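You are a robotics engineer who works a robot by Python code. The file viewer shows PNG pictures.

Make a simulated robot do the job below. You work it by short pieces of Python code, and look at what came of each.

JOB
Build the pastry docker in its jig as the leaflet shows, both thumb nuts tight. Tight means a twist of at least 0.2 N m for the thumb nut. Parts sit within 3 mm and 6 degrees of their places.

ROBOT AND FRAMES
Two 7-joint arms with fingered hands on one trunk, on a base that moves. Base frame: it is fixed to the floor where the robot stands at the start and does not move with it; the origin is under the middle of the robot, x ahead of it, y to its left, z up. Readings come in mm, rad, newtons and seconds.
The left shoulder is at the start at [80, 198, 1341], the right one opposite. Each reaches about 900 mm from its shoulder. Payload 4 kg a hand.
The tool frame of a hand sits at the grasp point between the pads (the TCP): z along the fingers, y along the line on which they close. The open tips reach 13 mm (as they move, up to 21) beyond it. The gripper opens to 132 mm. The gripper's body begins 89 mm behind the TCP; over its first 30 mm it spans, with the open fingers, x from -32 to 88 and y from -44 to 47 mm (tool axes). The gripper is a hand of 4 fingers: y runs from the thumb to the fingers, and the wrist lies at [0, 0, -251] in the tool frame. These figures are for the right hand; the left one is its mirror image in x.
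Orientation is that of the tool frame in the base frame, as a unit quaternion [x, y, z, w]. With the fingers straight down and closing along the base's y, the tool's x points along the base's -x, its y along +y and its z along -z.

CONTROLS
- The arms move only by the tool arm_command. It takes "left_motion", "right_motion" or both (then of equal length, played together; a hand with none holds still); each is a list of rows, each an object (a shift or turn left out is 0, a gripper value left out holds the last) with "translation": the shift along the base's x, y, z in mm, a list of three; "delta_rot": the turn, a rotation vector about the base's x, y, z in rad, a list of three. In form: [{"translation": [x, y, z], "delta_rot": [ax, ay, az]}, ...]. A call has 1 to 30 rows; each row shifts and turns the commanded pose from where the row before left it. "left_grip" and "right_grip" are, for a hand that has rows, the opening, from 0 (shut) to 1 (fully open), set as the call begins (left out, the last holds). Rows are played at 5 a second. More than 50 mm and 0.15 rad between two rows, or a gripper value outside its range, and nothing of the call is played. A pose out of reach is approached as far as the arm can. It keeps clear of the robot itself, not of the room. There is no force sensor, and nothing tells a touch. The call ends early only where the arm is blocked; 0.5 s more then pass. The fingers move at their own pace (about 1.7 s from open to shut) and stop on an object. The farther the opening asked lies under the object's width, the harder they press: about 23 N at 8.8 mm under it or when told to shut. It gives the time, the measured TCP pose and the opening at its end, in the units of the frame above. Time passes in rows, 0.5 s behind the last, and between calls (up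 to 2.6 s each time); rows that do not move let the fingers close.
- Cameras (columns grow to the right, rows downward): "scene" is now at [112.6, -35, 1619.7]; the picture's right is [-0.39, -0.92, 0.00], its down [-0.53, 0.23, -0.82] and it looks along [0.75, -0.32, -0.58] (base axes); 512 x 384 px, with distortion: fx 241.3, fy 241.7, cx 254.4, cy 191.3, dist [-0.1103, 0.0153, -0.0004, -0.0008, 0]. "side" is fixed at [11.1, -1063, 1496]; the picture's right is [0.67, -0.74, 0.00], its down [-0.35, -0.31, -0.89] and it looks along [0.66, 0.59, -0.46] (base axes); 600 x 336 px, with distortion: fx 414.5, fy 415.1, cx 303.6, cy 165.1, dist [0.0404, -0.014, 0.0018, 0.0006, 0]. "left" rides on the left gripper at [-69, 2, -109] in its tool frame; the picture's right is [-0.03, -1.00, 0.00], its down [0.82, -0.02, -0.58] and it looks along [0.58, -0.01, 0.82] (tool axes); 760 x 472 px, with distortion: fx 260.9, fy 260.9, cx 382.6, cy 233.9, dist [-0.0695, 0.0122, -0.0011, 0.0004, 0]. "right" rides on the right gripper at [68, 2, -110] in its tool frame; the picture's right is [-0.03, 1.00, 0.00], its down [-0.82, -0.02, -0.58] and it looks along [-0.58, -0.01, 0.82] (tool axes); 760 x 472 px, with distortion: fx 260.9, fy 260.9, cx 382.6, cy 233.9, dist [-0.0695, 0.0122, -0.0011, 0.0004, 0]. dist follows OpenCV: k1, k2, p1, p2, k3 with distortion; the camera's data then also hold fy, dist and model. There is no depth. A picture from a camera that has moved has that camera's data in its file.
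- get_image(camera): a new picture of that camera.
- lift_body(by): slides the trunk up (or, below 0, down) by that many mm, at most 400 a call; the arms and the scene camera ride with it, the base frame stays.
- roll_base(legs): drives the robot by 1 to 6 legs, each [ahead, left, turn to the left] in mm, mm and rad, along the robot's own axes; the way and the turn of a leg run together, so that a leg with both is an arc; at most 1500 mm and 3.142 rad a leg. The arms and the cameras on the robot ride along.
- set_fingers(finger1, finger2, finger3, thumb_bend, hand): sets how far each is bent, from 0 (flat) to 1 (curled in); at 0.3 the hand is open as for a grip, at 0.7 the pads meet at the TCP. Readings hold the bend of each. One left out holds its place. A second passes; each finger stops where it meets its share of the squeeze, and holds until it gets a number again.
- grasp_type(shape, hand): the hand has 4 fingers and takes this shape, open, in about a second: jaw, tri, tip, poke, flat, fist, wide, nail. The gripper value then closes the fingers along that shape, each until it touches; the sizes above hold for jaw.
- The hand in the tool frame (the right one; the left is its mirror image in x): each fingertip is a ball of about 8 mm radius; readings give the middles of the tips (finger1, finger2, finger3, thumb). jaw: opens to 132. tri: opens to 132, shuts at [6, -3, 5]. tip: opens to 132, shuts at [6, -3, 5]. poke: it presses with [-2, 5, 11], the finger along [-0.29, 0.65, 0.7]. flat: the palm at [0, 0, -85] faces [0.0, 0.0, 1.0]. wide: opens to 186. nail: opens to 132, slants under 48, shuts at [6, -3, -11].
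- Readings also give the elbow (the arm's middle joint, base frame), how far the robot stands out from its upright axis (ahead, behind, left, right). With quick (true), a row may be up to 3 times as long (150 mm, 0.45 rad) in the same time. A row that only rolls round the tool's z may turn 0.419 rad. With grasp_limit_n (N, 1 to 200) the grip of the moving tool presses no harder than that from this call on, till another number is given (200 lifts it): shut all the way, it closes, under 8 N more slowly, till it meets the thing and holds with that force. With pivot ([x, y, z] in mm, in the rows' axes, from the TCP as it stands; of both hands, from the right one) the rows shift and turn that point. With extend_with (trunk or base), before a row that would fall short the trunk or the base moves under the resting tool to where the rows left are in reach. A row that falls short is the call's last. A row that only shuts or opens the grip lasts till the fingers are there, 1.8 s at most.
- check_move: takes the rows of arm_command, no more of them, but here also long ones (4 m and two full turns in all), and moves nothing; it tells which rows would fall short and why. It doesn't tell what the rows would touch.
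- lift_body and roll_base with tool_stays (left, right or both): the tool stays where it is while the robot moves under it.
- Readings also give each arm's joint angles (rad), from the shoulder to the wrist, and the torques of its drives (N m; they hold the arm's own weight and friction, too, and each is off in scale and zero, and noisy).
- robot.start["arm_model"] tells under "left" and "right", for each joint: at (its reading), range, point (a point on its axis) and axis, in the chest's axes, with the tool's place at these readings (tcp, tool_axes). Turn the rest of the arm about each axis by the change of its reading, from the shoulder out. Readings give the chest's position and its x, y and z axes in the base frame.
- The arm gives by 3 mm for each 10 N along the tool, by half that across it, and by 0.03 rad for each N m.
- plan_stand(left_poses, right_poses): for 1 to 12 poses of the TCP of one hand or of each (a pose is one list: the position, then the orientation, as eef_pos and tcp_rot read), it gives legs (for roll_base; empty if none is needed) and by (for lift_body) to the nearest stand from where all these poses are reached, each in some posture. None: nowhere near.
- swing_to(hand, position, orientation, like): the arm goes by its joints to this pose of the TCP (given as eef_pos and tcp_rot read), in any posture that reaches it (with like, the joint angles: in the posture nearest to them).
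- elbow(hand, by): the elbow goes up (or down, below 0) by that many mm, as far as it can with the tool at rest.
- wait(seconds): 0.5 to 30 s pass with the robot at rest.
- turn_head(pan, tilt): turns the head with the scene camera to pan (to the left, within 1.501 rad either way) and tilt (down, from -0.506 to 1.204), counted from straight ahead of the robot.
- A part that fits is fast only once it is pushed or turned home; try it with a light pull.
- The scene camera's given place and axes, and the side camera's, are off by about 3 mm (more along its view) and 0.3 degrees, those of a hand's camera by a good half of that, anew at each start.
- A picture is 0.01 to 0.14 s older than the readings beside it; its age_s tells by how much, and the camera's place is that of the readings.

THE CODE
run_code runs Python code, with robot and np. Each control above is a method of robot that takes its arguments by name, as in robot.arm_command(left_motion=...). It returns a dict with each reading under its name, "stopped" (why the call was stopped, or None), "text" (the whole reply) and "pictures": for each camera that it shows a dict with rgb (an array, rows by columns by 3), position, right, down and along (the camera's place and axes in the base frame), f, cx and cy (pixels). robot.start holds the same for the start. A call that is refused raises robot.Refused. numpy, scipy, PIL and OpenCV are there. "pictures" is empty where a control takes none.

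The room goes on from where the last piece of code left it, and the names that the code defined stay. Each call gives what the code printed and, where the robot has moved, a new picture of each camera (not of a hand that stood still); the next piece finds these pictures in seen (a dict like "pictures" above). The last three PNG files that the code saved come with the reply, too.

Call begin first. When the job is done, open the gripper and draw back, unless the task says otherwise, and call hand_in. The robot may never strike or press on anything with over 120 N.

Request:
begin()

```text
The code runs in /workdir/runs/start0.
t: 0.0
left_eef_pos: [376.4, 99.0, 986.2]
left_tcp_rot: [0.0, 1.0, -0.001, 0.0]
left_grip_width: 132.0
left_shape: jaw
left_bend: [0.3, 0.3, 0.3, 0.3]
left_fingertips: [[-18.3, 74.2, 5.0], [18.7, 74.7, 4.9], [18.0, -74.3, 5.0], [-17.9, -73.7, 5.1]]
left_joint angles: [-0.321, -0.794, 1.567, 1.281, 1.873, 2.834, -2.519]
left_joint torques: [0.18, 4.05, 9.93, 4.45, 0.1, -0.13, -0.12]
left_elbow: [100.3, 191.1, 1127.6]
right_eef_pos: [394.7, -235.8, 986.8]
right_tcp_rot: [0.0, 1.0, 0.0, 0.0]
right_grip_width: 132.1
right_shape: jaw
right_bend: [0.3, 0.3, 0.3, 0.3]
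right_fingertips: [[18.1, 74.2, 5.0], [-18.2, 73.9, 5.5], [-18.0, -73.8, 4.3], [18.2, -73.6, 5.2]]
right_joint angles: [0.12, -0.759, 1.55, 1.271, 1.847, 2.861, 0.155]
right_joint torques: [0.26, 4.08, 12.49, 4.72, -0.12, -0.06, 0.06]
right_elbow: [112.3, -202.5, 1127.6]
trunk travel left (down, up): [-751.0, 89.0]
robot x, y, heading: [2.9, 2.4, 0.001]
stands out: [470.0, 275.0, 305.0, 318.0]
chest position: [1.1, 0.9, 1341.2]
chest axes: [[1.0, 0.0, -0.0011], [0.0, 1.0, 0.0002], [0.0011, -0.0002, 1.0]]
head pan, tilt: [-0.403, 0.614]
at 0 s; pictures: scene, right, left, side
```

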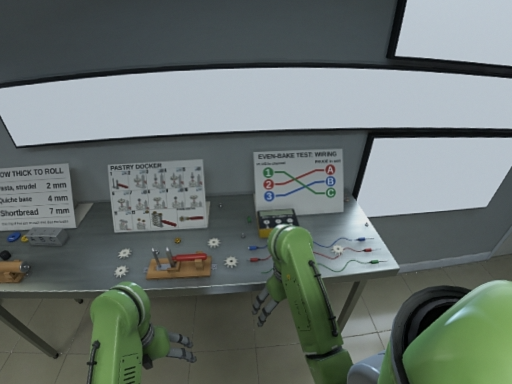

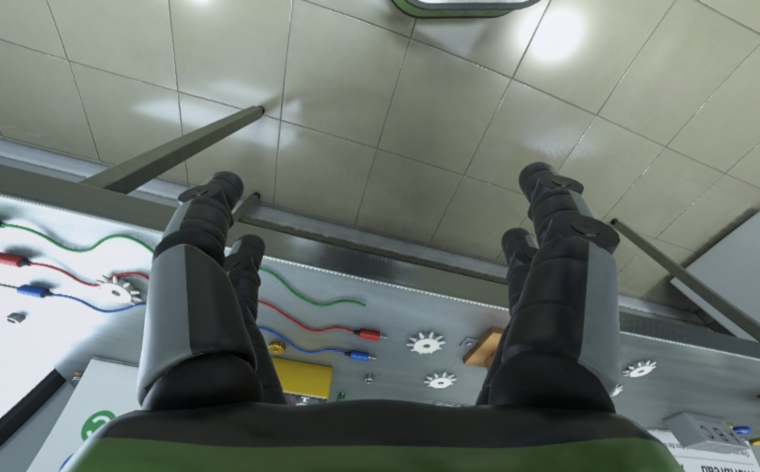

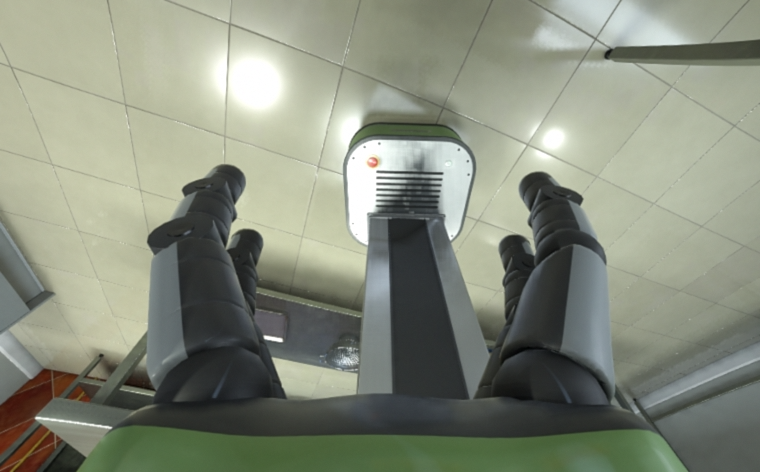

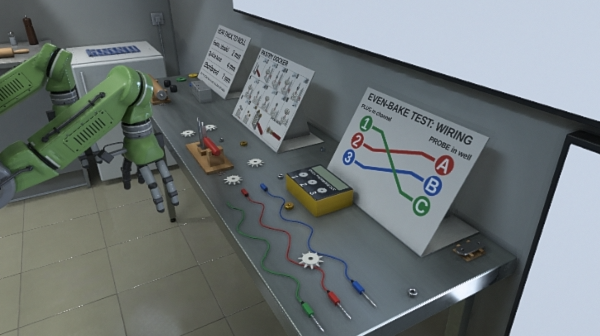

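```python
import numpy as np, cv2, json
from PIL import Image
print(robot.start.keys())
for k,v in robot.start['pictures'].items():
    print(k, {kk:(vv if kk!='rgb' else vv.shape) for kk,vv in v.items()})
print(robot.start['arm_model'])
im=Image.fromarray(robot.start['pictures']['scene']['rgb'])
im.crop((80,140,280,300)).resize((1200,960),Image.LANCZOS).save('a.png')
im=Image.fromarray(robot.start['pictures']['side']['rgb'])
im.crop((140,20,440,290)).resize((1200,1080),Image.LANCZOS).save('b.png')
import os; print(os.getcwd(), os.listdir('.'))
```

```text
dict_keys(['stopped', 'text', 't', 'left_eef_pos', 'left_tcp_rot', 'left_grip_width', 'left_shape', 'left_bend', 'left_fingertips', 'left_joint angles', 'left_joint torques', 'left_elbow', 'right_eef_pos', 'right_tcp_rot', 'right_grip_width', 'right_shape', 'right_bend', 'right_fingertips', 'right_joint angles', 'right_joint torques', 'right_elbow', 'trunk travel left (down, up)', 'robot x, y, heading', 'stands out', 'chest position', 'chest axes', 'head pan, tilt', 'pictures', 'arm_model'])
scene {'position': array([ 112.6,  -35. , 1619.7]), 'right': array([-3.931e-01, -9.195e-01,  2.000e-04]), 'down': array([-0.5308,  0.2267, -0.8166]), 'along': array([ 0.7508, -0.3211, -0.5772]), 'f': 241.3, 'cx': 254.4, 'cy': 191.3, 'fy': 241.7, 'dist': array([-0.1103,  0.0153, -0.0004, -0.0008,  0.    ]), 'model': 'radial', 'age_s': 0.024, 'rgb': (384, 512, 3)}
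right {'position': array([ 325.4, -234.8, 1096. ]), 'right': array([ 2.510e-02,  9.997e-01, -7.000e-04]), 'down': array([ 0.8171, -0.0201,  0.5761]), 'along': array([ 0.576 , -0.015 , -0.8174]), 'f': 260.9, 'cx': 382.6, 'cy': 233.9, 'fy': 260.9, 'dist': array([-0.0695,  0.0122, -0.0011,  0.0004,  0.    ]), 'model': 'radial', 'age_s': 0.045, 'rgb': (472, 760, 3)}
left {'position': array([ 445.2,  100.5, 1096.3]), 'right': array([ 2.580e-02, -9.997e-01,  4.000e-04]), 'down': array([-0.8143, -0.0208,  0.5799]), 'along': array([-0.5798, -0.0153, -0.8147]), 'f': 260.9, 'cx': 382.6, 'cy': 233.9, 'fy': 260.9, 'dist': array([-0.0695,  0.0122, -0.0011,  0.0004,  0.    ]), 'model': 'radial', 'age_s': 0.021, 'rgb': (472, 760, 3)}
side {'position': array([   11.1, -1063. ,  1496. ]), 'right': array([ 0.6673, -0.7447,  0.    ]), 'down': array([-0.3454, -0.3095, -0.886 ]), 'along': array([ 0.6598,  0.5913, -0.4637]), 'f': 414.5, 'cx': 303.6, 'cy': 165.1, 'fy': 415.1, 'dist': array([ 0.0404, -0.014 ,  0.0018,  0.0006,  0.    ]), 'model': 'radial', 'age_s': 0.076, 'rgb': (336, 600, 3)}
{'left': {'at': [-0.32079, -0.79378, 1.56818, 1.28037, 1.87309, 2.83389, -2.51938], 'range': [[-1.8675, 1.8675], [-1.15192, 2.16421], [-0.45379, 1.65806], [0.03491, 2.56563], [-2.86234, 2.86234], [-2.86234, 2.86234], [-3.00197, 3.00197]], 'point': [[78.4, 197.9, 100.2], [78.5, 197.8, 0.2], [-35.0, 235.6, -117.7], [101.0, 190.4, -212.4], [198.9, 157.9, -198.8], [373.1, 100.0, -102.0], [373.2, 99.8, -172.0]], 'axis': [[-0.0011, 0.0002, 1.0], [-0.3153, -0.949, -0.0001], [-0.3153, -0.949, -0.0001], [-0.3153, -0.949, -0.0001], [-0.8395, 0.279, -0.4662], [-0.7044, 0.5056, 0.4982], [-0.0015, 0.0019, 1.0]], 'slides': [False, False, False, False, False, False, False], 'tcp': [373.5, 99.5, -353.4], 'tool_axes': [[-1.0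, -0.0001, -0.0015], [-0.0001, 1.0, -0.0019], [0.0015, -0.0019, -1.0]]}, 'right': {'at': [0.12008, -0.75939, 1.55003, 1.2699, 1.84708, 2.86007, 0.15621], 'range': [[-1.8675, 1.8675], [-1.15192, 2.16421], [-0.45379, 1.65806], [0.03491, 2.56563], [-2.86234, 2.86234], [-2.86234, 2.86234], [-3.00197, 3.00197]], 'point': [[78.4, -197.2, 100.3], [78.5, -197.2, 0.3], [-36.1, -183.4, -121.7], [107.6, -200.8, -214.0], [210.0, -213.1, -199.8], [391.7, -235.0, -102.0], [391.8, -235.0, -172.0]], 'axis': [[0.0011, -0.0002, -1.0], [-0.1198, -0.9928, 0.0001], [-0.1198, -0.9928, 0.0001], [-0.1198, -0.9928, 0.0001], [0.8756, -0.1056, 0.4714], [0.8561, 0.1345, -0.499], [0.0014, -0.0002, -1.0]], 'slides': [False, False, False, False, False, False, False], 'tcp': [392.0, -235.1, -353.3], 'tool_axes': [[-1.0, 0.0001, -0.0014], [0.0001, 1.0, -0.0002], [0.0014, -0.0002, -1.0]]}}
/workdir/runs/start0 ['now.json', '.link', '.new', 'a.png', '.mark', '.shown', 'printed.txt', 'pics', 'b.png']
at 0 s; pictures: a.png, b.png
```

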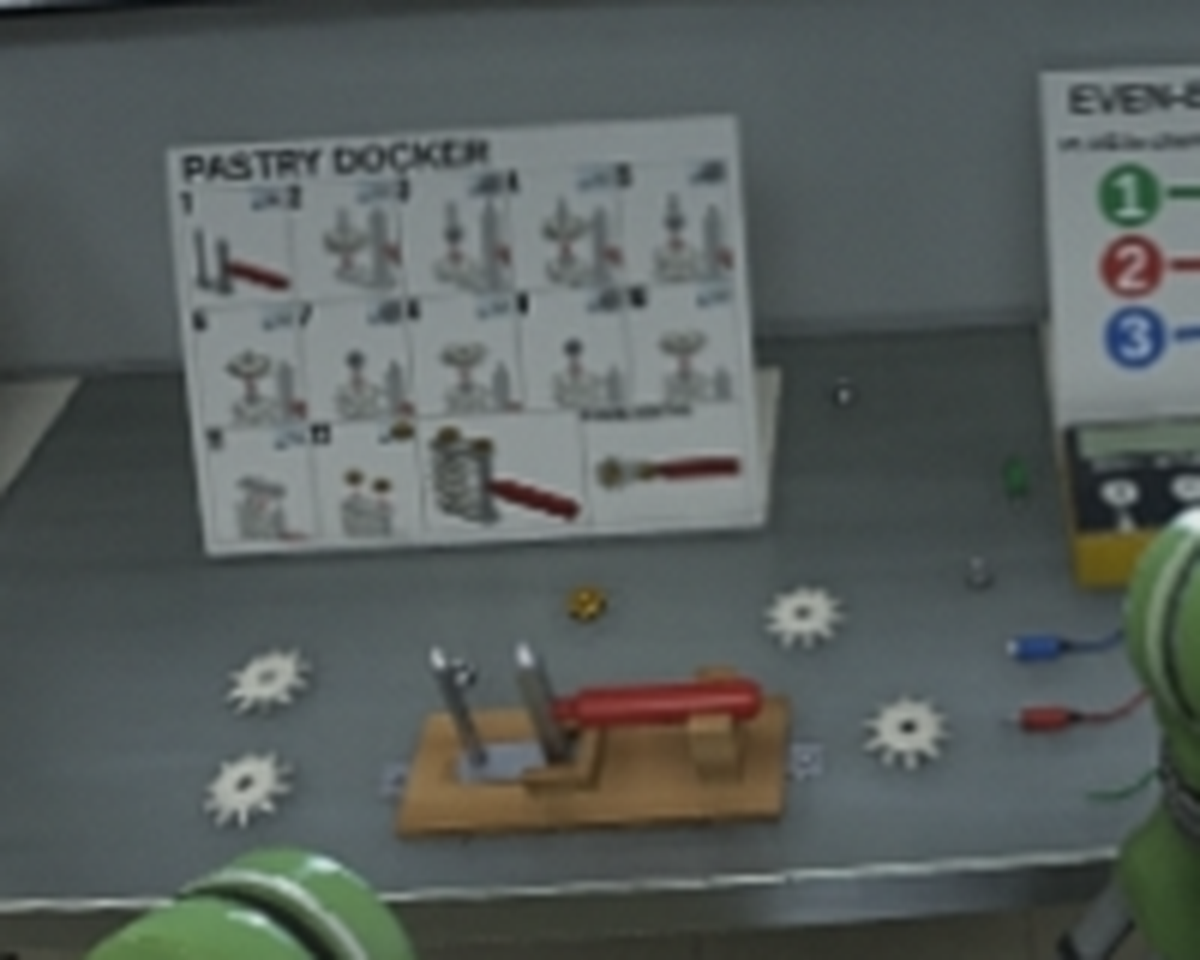

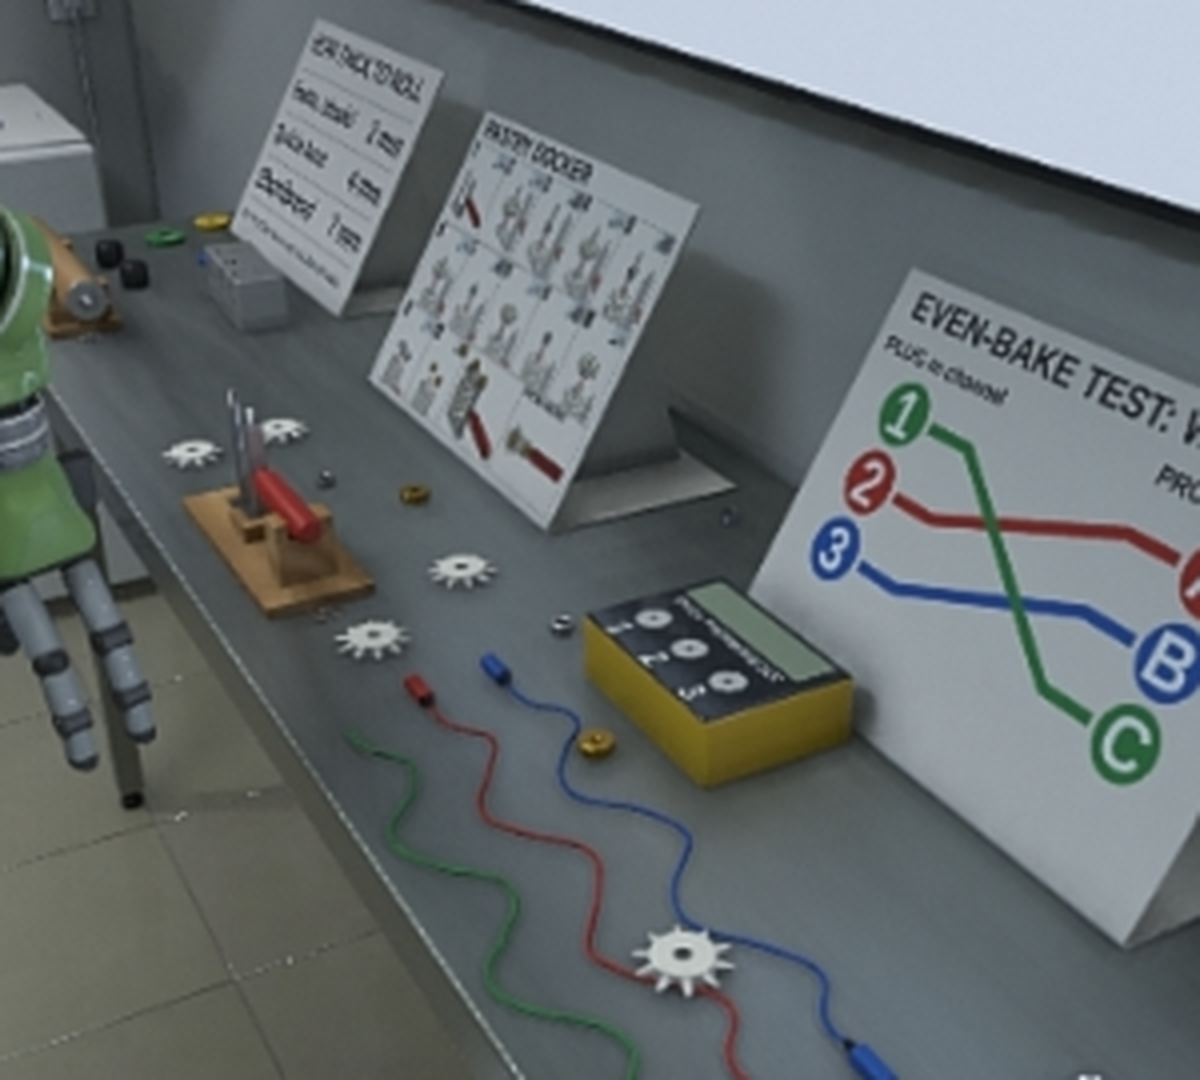

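```python
from scipy.spatial.transform import Rotation as Rot
def K(p): return np.array([[p['f'],0,p['cx']],[0,p.get('fy',p['f']),p['cy']],[0,0,1.]])
def Rcam(p):
    M=np.array([p['right'],p['down'],p['along']],float)
    U,S,Vt=np.linalg.svd(M); return U@Vt
def undist(p,uv):
    uv=np.array(uv,float).reshape(-1,1,2)
    return cv2.undistortPointsIter(uv,K(p),np.array(p['dist'],float),None,None,(3,100,1e-10)).reshape(-1,2)
def ray(p,uv):
    n=undist(p,uv)[0]
    d=Rcam(p).T@np.array([n[0],n[1],1.]); return np.array(p['position'],float), d/np.linalg.norm(d)
def proj(p,X):
    X=np.array(X,float).reshape(-1,3)
    Xc=(X-np.array(p['position']))@Rcam(p).T
    uv,_=cv2.projectPoints(Xc.reshape(-1,1,3),np.zeros(3),np.zeros(3),K(p),np.array(p['dist'],float))
    return uv.reshape(-1,2)
def onz(p,uv,z):
    o,d=ray(p,uv); return o+d*(z-o[2])/d[2]
def tri(obs):
    A=np.zeros((3,3));b=np.zeros(3)
    rs=[ray(p,uv) for p,uv in obs]
    for o,d in rs:
        M=np.eye(3)-np.outer(d,d);A+=M;b+=M@o
    X=np.linalg.solve(A,b)
    return X,[round(float(np.linalg.norm(np.cross(X-o,d))),2) for o,d in rs]
def crop(p,box,s,name,grid=0):
    rgb=p['rgb'] if isinstance(p,dict) else p
    x0,y0,x1,y1=[int(v) for v in box]
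    im=Image.fromarray(rgb).crop((x0,y0,x1,y1)).resize((int((x1-x0)*s),int((y1-y0)*s)),Image.BICUBIC)
    a=np.array(im)
    if grid:
        for x in range((x0//grid+1)*grid,x1,grid):
            X=int((x-x0+.5)*s); cv2.line(a,(X,0),(X,8),(255,255,0),1); cv2.putText(a,str(x),(X-12,22),0,.4,(255,255,0),1)
        for y in range((y0//grid+1)*grid,y1,grid):
            Y=int((y-y0+.5)*s); cv2.line(a,(0,Y),(8,Y),(255,255,0),1); cv2.putText(a,str(y),(10,Y+4),0,.4,(255,255,0),1)
    Image.fromarray(a).save(name)
np.set_printoptions(precision=2,suppress=True,linewidth=160)
P0=robot.start['pictures']
sc=lambda x,y:(80+x/6-.5,140+y/6-.5)
sd=lambda x,y:(140+x/4-.5,20+y/4-.5)
pairs={'w1':((247,785),(191,452)),'w2':((267,678),(281,428)),'w3':((804,613),(462,567)),'w4':((906,728),(373,636)),'nut1':((586,603),(414,493)),'sp1':((463,675),(325,478)),'sp2':((978,572),(561,624)),'sp3':((843,393),(729,517)),'axle':((436,652),(232,392)),'post':((524,648),(249,410)),'leafTL':((168,148),(487,112)),'leafTR':((737,116),(700,205)),'leafBL':((208,555),(370,378)),'leafBR':((765,523),(548,530)),'jigFL':((398,828),(184,497)),'jigFR':((782,808),(270,607))}
for k,(a,b) in pairs.items(): print(k,*tri([(P0['scene'],sc(*a)),(P0['side'],sd(*b))]))
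print('w5',tri([(P0['scene'],(337.5,249.5)),(P0['side'],sd(682,957))]))
print('sp4',tri([(P0['scene'],(366,224.5)),(P0['side'],(411.5,292.5))]))
crop(P0['side'],(380,200,540,336),6,'a.png',20)
crop(P0['scene'],(240,180,420,290),6,'b.png',20)
```

```text
w1 [788.26 212.91 887.69] [3.5, 3.5]
w2 [880.62 201.85 885.26] [1.85, 1.85]
w3 [ 799.3  -148.08  886.6 ] [3.64, 3.64]
w4 [ 680.45 -181.01  885.4 ] [4.18, 4.18]
nut1 [866.12 -10.86 887.12] [2.88, 2.88]
sp1 [835.04  76.17 885.02] [1.79, 1.79]
sp2 [ 789.86 -271.14  884.55] [4.86, 4.86]
sp3 [1024.27 -242.5   882.48] [4.2, 4.2]
axle [748.89  72.78 994.29] [3.06, 3.06]
post [731.21  24.42 996.23] [2.99, 2.99]
leafTL [1165.43  199.71 1140.68] [1.59, 1.59]
leafTR [1039.79 -190.14 1140.74] [2.0, 2.0]
leafBL [1025.83  246.09  883.77] [0.71, 0.71]
leafBR [ 899.26 -145.89  883.31] [3.77, 3.77]
jigFL [720.51 124.13 891.06] [2.37, 2.37]
jigFR [650.99 -93.26 889.12] [2.87, 2.87]
w5 (array([ 564.18, -590.02,  883.15]), [4.12, 4.12])
sp4 (array([ 628.61, -806.45,  880.21]), [5.04, 5.04])
at 0 s; pictures: a.png, b.png
```

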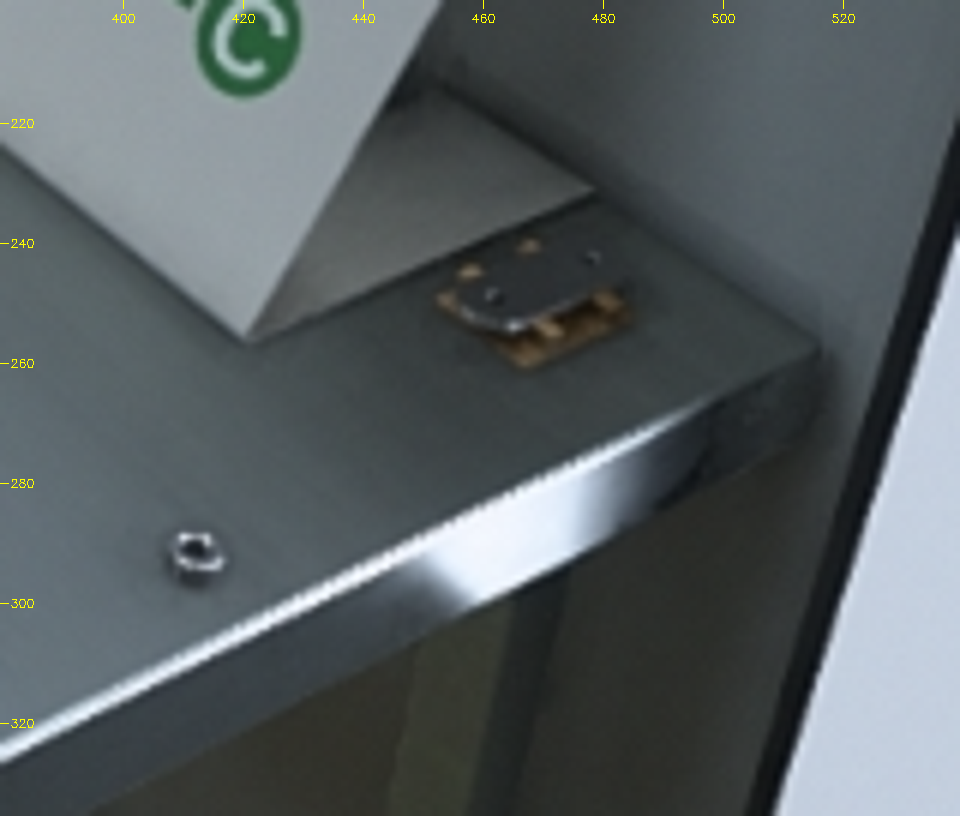

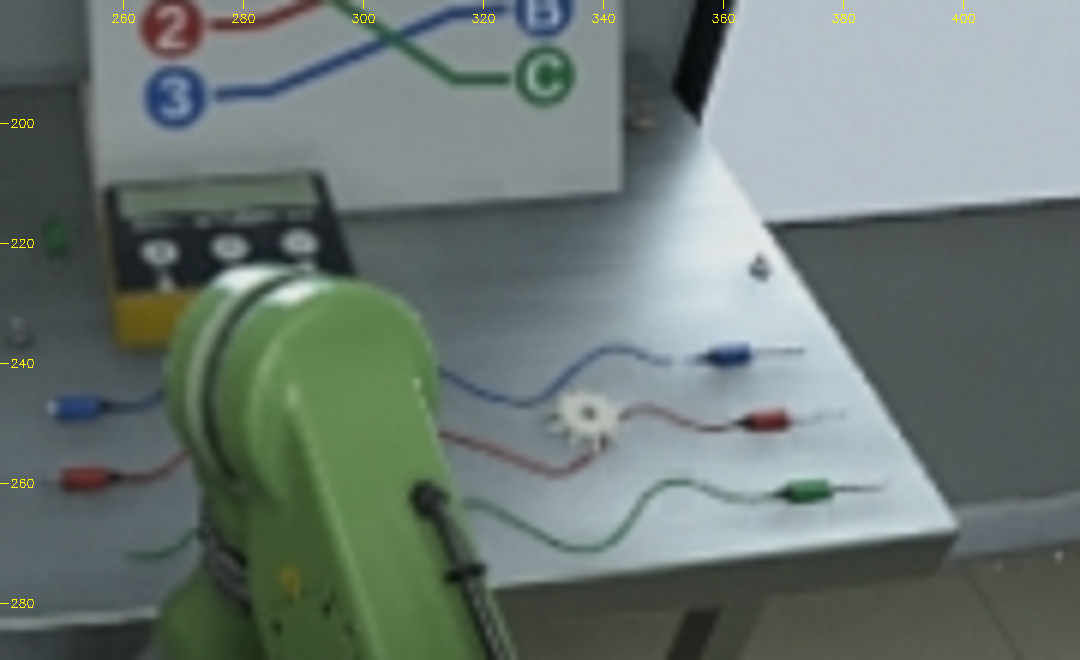

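```python
S=P0['scene']
e1=onz(S,sc(20,908),880);e2=onz(S,sc(1100,855),880);e3=onz(S,(399,267),880)
print(e1,e2,e3, np.arctan2(-(e1-e3)[0],(e1-e3)[1]))
print(onz(P0['side'],(516,258),880), onz(P0['side'],(469,248),895), onz(P0['side'],sd(596,742),886))
last={}
def upd(r):
    global last
    last=r; return r
def show(r=None,h=('left','right')):
    r=r or last
    print('t',r['t'],'stopped',r['stopped'],'base',r['robot x, y, heading'],'chest z',r['chest position'][2])
    for a in h:
        print(a,r[a+'_eef_pos'],r[a+'_tcp_rot'],'w',r[a+'_grip_width'],r[a+'_shape'],'q',r[a+'_joint angles'])
r=upd(robot.arm_command(left_motion=[{'translation':[0,20,35]}]*4,right_motion=[{'translation':[0,0,35]}]*4))
show(); print(r['text'])
```

```text
[753.68 347.97 880.  ] [ 557.3  -257.55  880.  ] [ 397.08 -758.28  880.  ] -0.31183119516771995
[ 872.15 -926.34  880.  ] [ 815.9  -841.43  895.  ] [ 680.6 -408.7  886. ]
t 1.6 stopped None base [2.9, 2.4, 0.001] chest z 1341.2
left [374.4, 109.9, 1003.2] [-0.001, 1.0, -0.003, 0.002] w 132.0 jaw q [-0.288, -0.857, 1.663, 1.258, 1.857, 2.852, -2.569]
right [394.1, -235.3, 992.6] [0.0, 1.0, 0.0, -0.001] w 132.1 jaw q [0.119, -0.782, 1.595, 1.25, 1.833, 2.875, 0.143]
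t: 1.6
left_eef_pos: [374.4, 109.9, 1003.2]
left_tcp_rot: [-0.001, 1.0, -0.003, 0.002]
left_grip_width: 132.0
left_shape: jaw
left_bend: [0.3, 0.3, 0.3, 0.3]
left_fingertips: [[-18.3, 74.2, 5.0], [18.7, 74.7, 4.9], [18.0, -74.3, 5.0], [-17.9, -73.7, 5.1]]
left_joint angles: [-0.288, -0.857, 1.663, 1.258, 1.857, 2.852, -2.569]
left_joint torques: [0.13, 3.8, 9.71, 4.16, 0.03, -0.1, -0.21]
left_elbow: [98.9, 191.2, 1142.3]
left hand out of reach, approached as far as the arm can: row 1 (row 1: joint 3, 6 at its end (1 is at the shoulder); short by 22.0 mm and 0.0 rad)
right_eef_pos: [394.1, -235.3, 992.6]
right_tcp_rot: [0.0, 1.0, 0.0, -0.001]
right_grip_width: 132.1
right_shape: jaw
right_bend: [0.3, 0.3, 0.3, 0.3]
right_fingertips: [[18.1, 74.2, 5.0], [-18.2, 73.9, 5.5], [-18.0, -73.8, 4.3], [18.2, -73.6, 5.2]]
right_joint angles: [0.119, -0.782, 1.595, 1.25, 1.833, 2.875, 0.143]
right_joint torques: [0.53, 4.21, 12.61, 4.64, -0.15, -0.03, 0.05]
right_elbow: [108.7, -200.4, 1134.5]
right hand out of reach, approached as far as the arm can: row 1 (row 1: the arm would meet the robot's body; short by 29.0 mm and 0.0 rad)
left joints allow a turn about the tool's z of: [0.349, -5.585]
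right joints allow a turn about the tool's z of: [0.0, 0.0]
trunk travel left (down, up): [-751.0, 89.0]
robot x, y, heading: [2.9, 2.4, 0.001]
stands out: [469.0, 275.0, 301.0, 318.0]
chest position: [1.0, 0.9, 1341.2]
chest axes: [[1.0, 0.0, -0.0011], [0.0, 1.0, 0.0002], [0.0011, -0.0002, 1.0]]
head pan, tilt: [-0.403, 0.614]
at 2 s; pictures: scene, right, left, side
```

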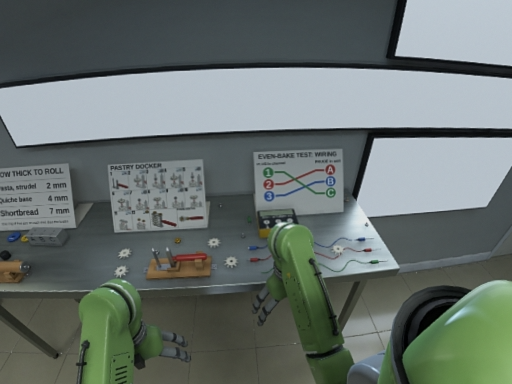

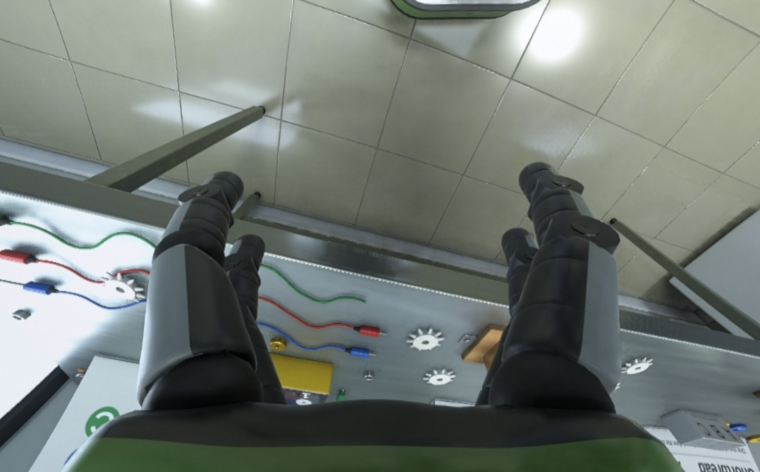

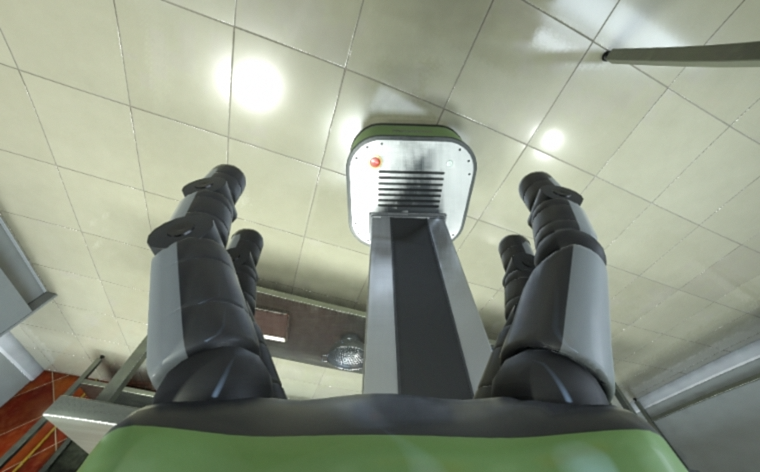

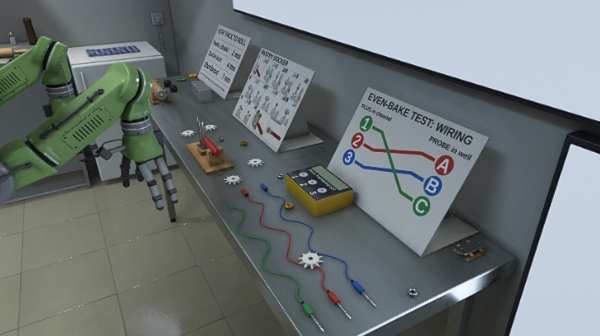

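```python
from scipy.optimize import least_squares
AM=robot.start['arm_model']
def fk(h,q):
    m=AM[h];R=np.eye(3);t=np.zeros(3);pts=[]
    for i in range(7):
        a=np.array(m['axis'][i]);a=a/np.linalg.norm(a);p=np.array(m['point'][i])
        pts.append(R@p+t)
        Ri=Rot.from_rotvec(a*(q[i]-m['at'][i])).as_matrix()
        t=t+R@(p-Ri@p);R=R@Ri
    return R@np.array(m['tcp'])+t, R@np.array(m['tool_axes']).T, np.array(pts)
def ik(h,p,R,q0,margin=0.05):
    rg=np.array(AM[h]['range'])
    q0=np.clip(q0,rg[:,0]+margin+1e-3,rg[:,1]-margin-1e-3)
    def f(q):
        a,b,_=fk(h,q);return np.r_[a-p,200*Rot.from_matrix(b@R.T).as_rotvec(),0.3*(q-q0)]
    s=least_squares(f,q0,bounds=(rg[:,0]+margin,rg[:,1]-margin),max_nfev=60)
    return s.x,np.linalg.norm(s.fun[:6])
RD=np.diag([-1.,1,-1])
def Rz(a): return Rot.from_rotvec([0,0,a]).as_matrix()
r=upd(robot.lift_body(by=85)); show()
q0=np.array(last['right_joint angles'])
for dz in [-250,-300,-350,-400,-450,-500,-550,-600]:
    s=''
    for x in range(200,760,40):
        q,e=ik('right',np.array([x,-198,dz]),RD,q0)
        s+=('%4d'%x if e<2 else '   .')
    print(dz,s)
```

```text
t 3.0 stopped None base [2.9, 2.4, 0.001] chest z 1425.0
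left [376.3, 109.2, 1086.4] [0.0, 1.0, -0.003, 0.002] w 132.0 jaw q [-0.288, -0.862, 1.677, 1.25, 1.871, 2.838, -2.557]
right [392.6, -233.2, 1078.2] [0.0, 1.0, 0.0, -0.001] w 132.1 jaw q [0.119, -0.789, 1.606, 1.244, 1.838, 2.871, 0.148]
-250    .   .   .   .   .   .   .   .   . 560 600 640 680 720
-300    .   .   .   .   .   .   .   . 520 560 600 640 680 720
-350    .   .   .   . 360 400 440 480 520 560 600 640 680 720
-400  200 240 280 320 360 400 440 480 520 560 600 640 680   .
-450  200 240 280 320 360 400 440 480 520 560 600 640 680   .
-500  200 240 280 320 360 400 440 480 520 560 600 640   .   .
-550  200 240 280 320 360 400 440 480 520 560 600 640   .   .
-600  200 240 280 320 360 400 440 480 520 560 600   .   .   .
at 3 s; pictures: scene, right, left, side
```

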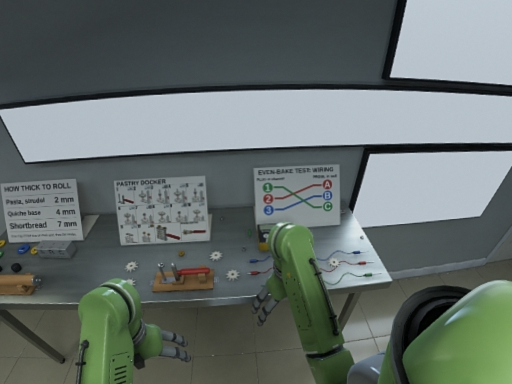

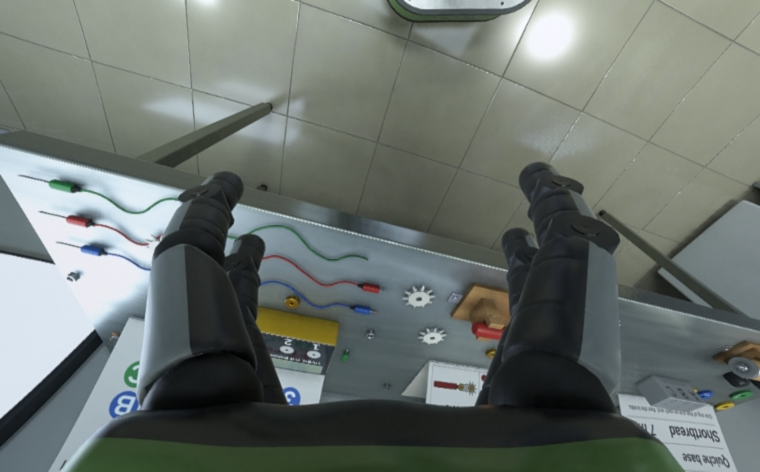

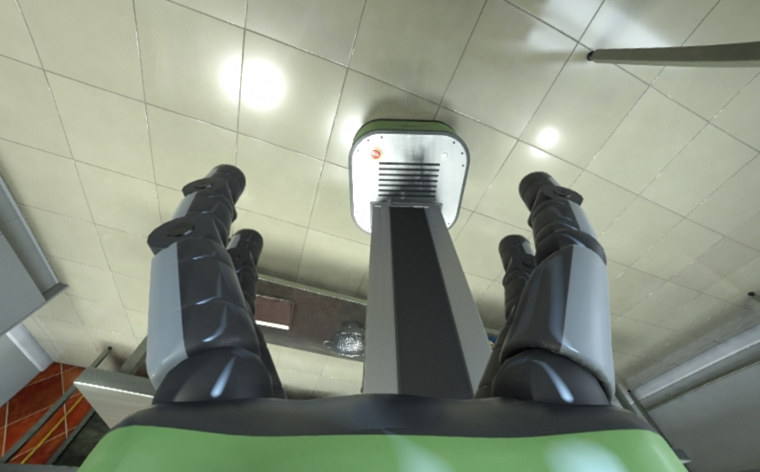

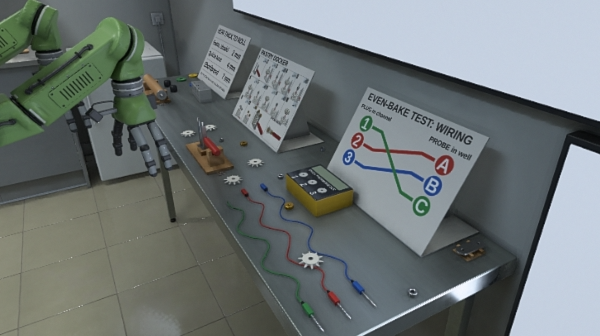

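```python
TH=-0.312
RT=Rz(TH)   # table axes (u depth, v left, z) in base
def T2B(p): return RT@np.array(p,float)
def B2T(p): return RT.T@np.array(p,float)
def base_to(u,v,**kw):
    x,y,a=last['robot x, y, heading']
    legs=[]
    if abs(a-TH)>0.02: legs.append([0,0,float(TH-a)]); a=TH
    d=Rz(a).T@(T2B([u,v,0])-np.array([x,y,0]))
    legs.append([float(d[0]),float(d[1]),0])
    r=upd(robot.roll_base(legs=legs,**kw))
    x,y,a=r['robot x, y, heading'];print('base T',B2T([x,y,0]),a,r['stopped']);return r
base_to(240,470)
r=upd(robot.turn_head(pan=-0.2,tilt=0.8)); show()
```

```text
base T [245.52 459.76   0.  ] -0.323 None
t 8.4 stopped None base [374.9, 362.3, -0.323] chest z 1424.4
left [765.6, 342.0, 1089.2] [0.162, 0.987, -0.003, 0.002] w 132.0 jaw q [-0.288, -0.864, 1.681, 1.248, 1.866, 2.843, -2.56]
right [672.0, 9.9, 1078.6] [0.161, 0.987, -0.001, -0.001] w 132.1 jaw q [0.12, -0.791, 1.611, 1.241, 1.836, 2.871, 0.147]
at 8 s; pictures: scene, right, left, side
```

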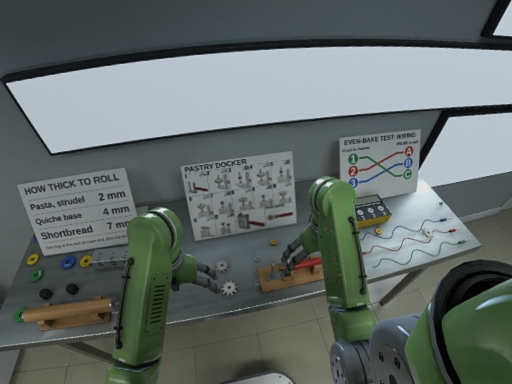

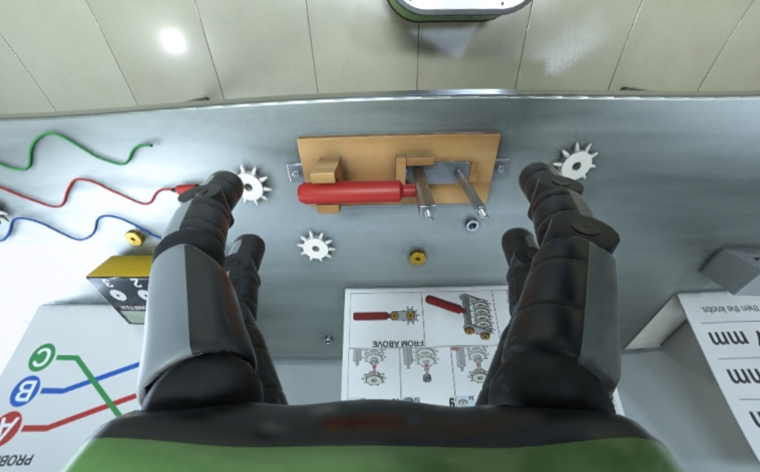

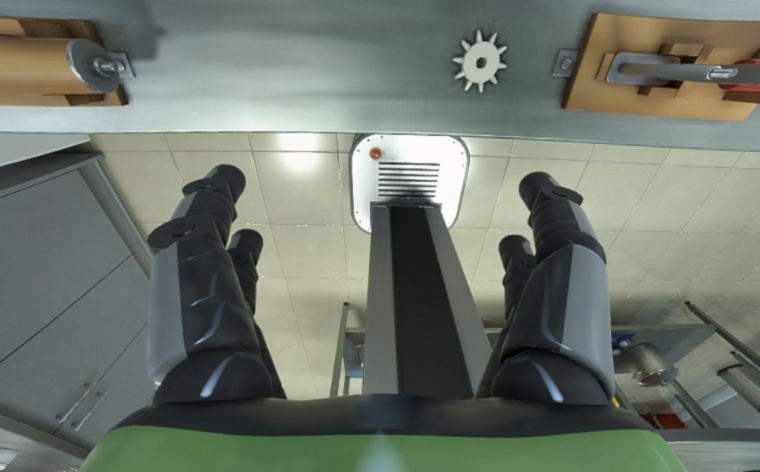

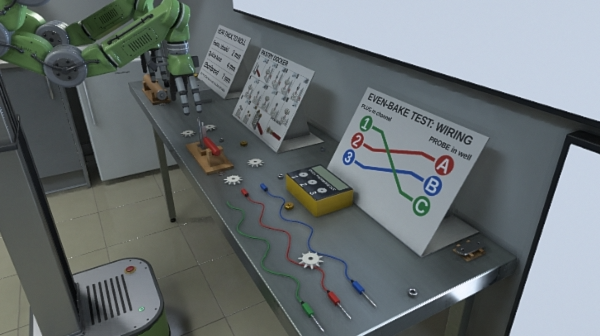

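```python
def pose(h,r=None):
    r=r or last
    return B2T(r[h+'_eef_pos']), RT.T@Rot.from_quat(r[h+'_tcp_rot']).as_matrix()
def rows_for(p0,R0,p1,R1,step=40,rstep=0.13,n=None):
    d=T2B(np.array(p1,float)-p0); rv=RT@Rot.from_matrix(R1@R0.T).as_rotvec()
    n=n or max(1,int(np.ceil(max(np.linalg.norm(d)/step,np.linalg.norm(rv)/rstep))))
    return [{'translation':(d/n).tolist(),'delta_rot':(rv/n).tolist()} for _ in range(n)]
def warn(r):
    for l in r['text'].split('\n'):
        if any(w in l for w in ['out of reach','blocked','short','stopped','back']): print('!!',l)
    if r['stopped']: print('STOP',r['stopped'])
def cmd(h,rows,grip=None,**kw):
    out=None
    for i in range(0,len(rows),30):
        a={h+'_motion':rows[i:i+30]}
        if grip is not None: a[h+'_grip']=float(grip)
        out=upd(robot.arm_command(**a,**kw)); warn(out)
        if out['stopped']: break
    return out
def st(h):
    p,R=pose(h); 
    print(h,'T',p,'z',R[:,2].round(3),'y',R[:,1].round(3),'w',last[h+'_grip_width'],'q',last[h+'_joint angles'],'chest',last['chest position'][2])
def go(h,p=None,R=None,step=40,rstep=0.13,grip=None,quiet=False,**kw):
    p0,R0=pose(h)
    p=p0 if p is None else np.array(p,float); R=R0 if R is None else R
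    r=cmd(h,rows_for(p0,R0,p,R,step,rstep),grip,**kw)
    if not quiet: st(h)
    return r
def chk(h,p,R):
    p0,R0=pose(h)
    r=robot.check_move(**{h+'_motion':rows_for(p0,R0,p,R)[:30]}); print(r['text'][:600])
def Ry(a): return Rot.from_rotvec([0,a,0]).as_matrix()
def Rx(a): return Rot.from_rotvec([a,0,0]).as_matrix()
def pic(c):
    r=robot.get_image(camera=c); p=dict(r['pictures'][c])
    return toT(p)
def toT(p):
    p=dict(p)
    for k in ['position','right','down','along']: p[k]=B2T(p[k])
    return p
st('right')
Rr=Ry(-0.55)@RD
chk('right',[890,340,1075],Rr)
```

```text
right T [ 636.52  215.7  1078.6 ] z [-0. -0. -1.] y [ 0.01  1.   -0.  ] w 132.1 q [0.12, -0.791, 1.611, 1.241, 1.836, 2.871, 0.147] chest 1424.4
every row is in reach
right fingertips at the last pose, as now bent (base frame): [[962.0, 125.0, 1062.0], [991.0, 115.0, 1081.0], [946.0, -25.0, 1080.0], [917.0, -16.0, 1061.0]]
at 8 s; pictures: scene, side
```

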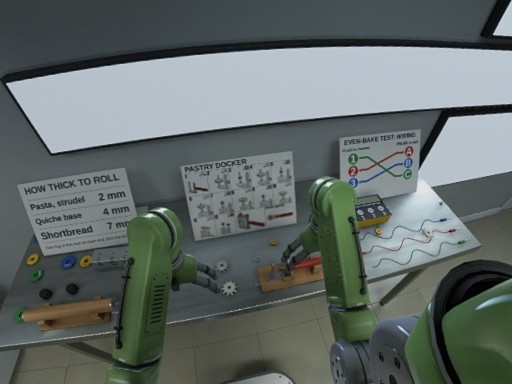

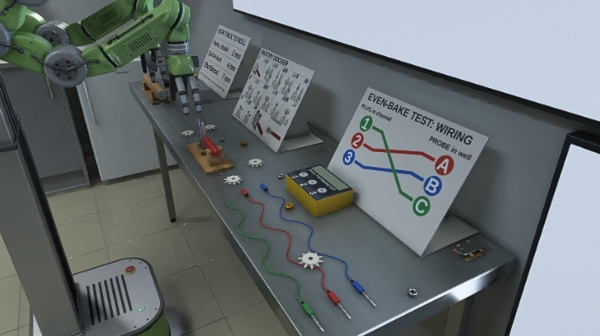

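```python
go('right',[890,340,1075],Rr)
upd(robot.grasp_type(shape='wide',hand='right'))
p=pic('right')
Image.fromarray(p['rgb'][::-1,::-1]).resize((1520,944),Image.LANCZOS).save('a.png')
```

```text
right T [ 891.72  341.83 1073.6 ] z [ 0.52  0.01 -0.85] y [-0.  1.  0.] w 132.1 q [-0.201, 0.08, 0.723, 1.299, 2.442, 1.892, 1.126] chest 1422.2
at 12 s; pictures: scene, right, side, a.png
```

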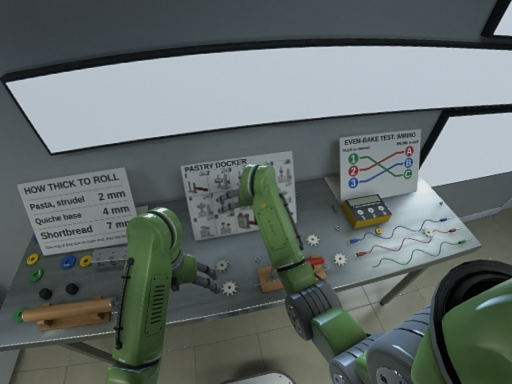

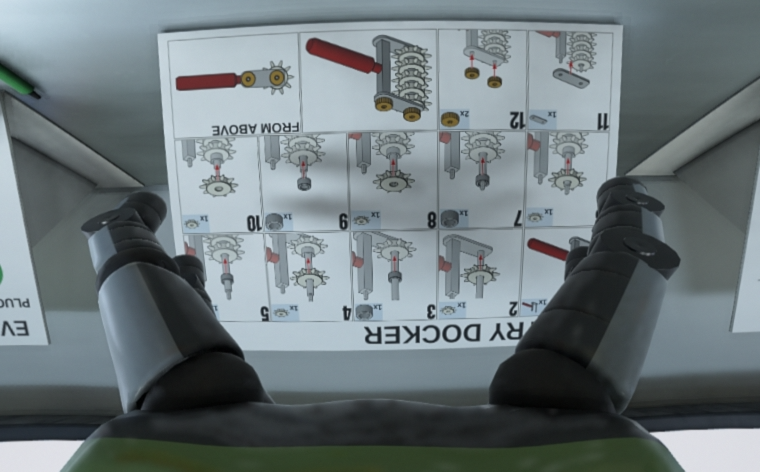

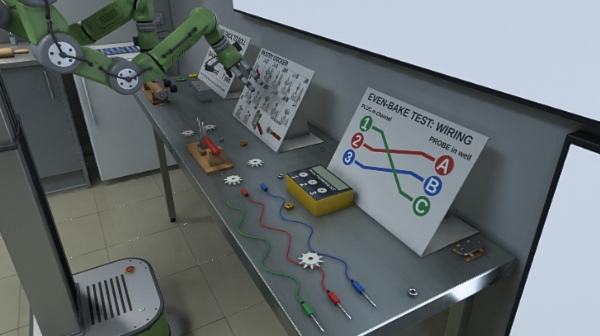

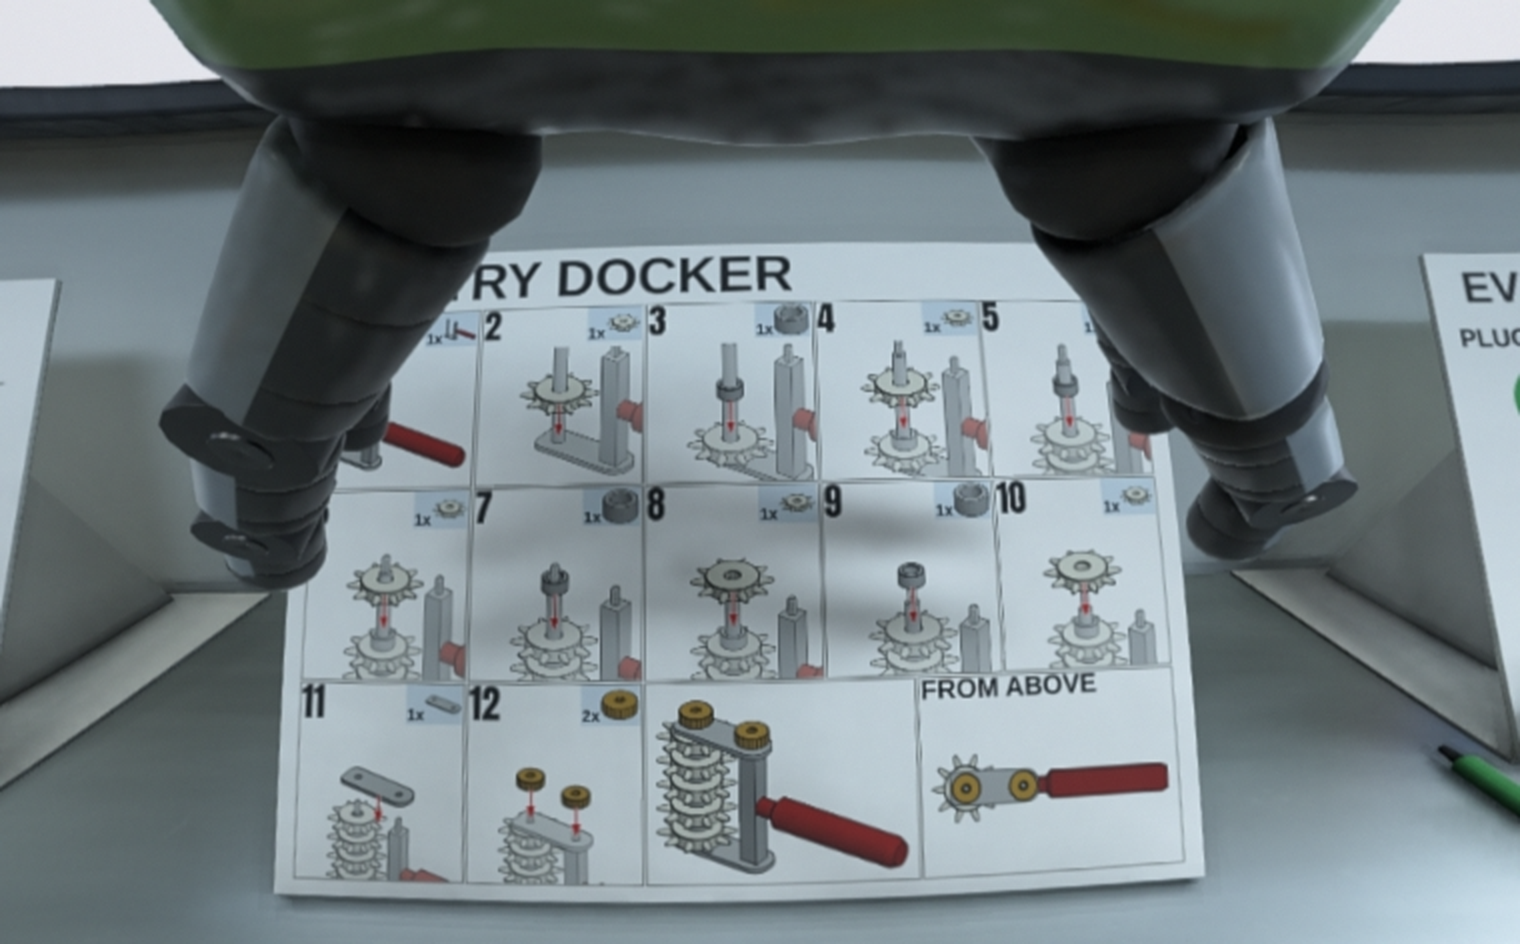

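```python
go('right',[900,340,1010],Ry(-0.6)@RD)
p=pic('right')
Image.fromarray(p['rgb'][::-1,::-1]).crop((60,200,700,472)).resize((1920,816),Image.LANCZOS).save('a.png')
go('right',[880,340,1060],Ry(-0.5)@RD)
go('right',[740,275,1050],RD)
J1=pic('right')
```

```text
right T [ 897.42  339.46 1010.4 ] z [ 0.56  0.   -0.82] y [-0.  1. -0.] w 186.1 q [-0.202, 0.061, 0.576, 1.302, 2.552, 1.609, 1.271] chest 1423.7
right T [ 880.76  339.97 1059.2 ] z [ 0.48  0.   -0.88] y [0. 1. 0.] w 186.1 q [-0.201, 0.077, 0.712, 1.29, 2.424, 1.929, 1.114] chest 1423.6
right T [ 739.04  273.78 1052.4 ] z [ 0. -0. -1.] y [ 0.  1. -0.] w 186.1 q [-0.059, -0.227, 1.21, 1.028, 1.998, 2.688, 0.478] chest 1431.7
at 16 s; pictures: scene, right, side, a.png
```

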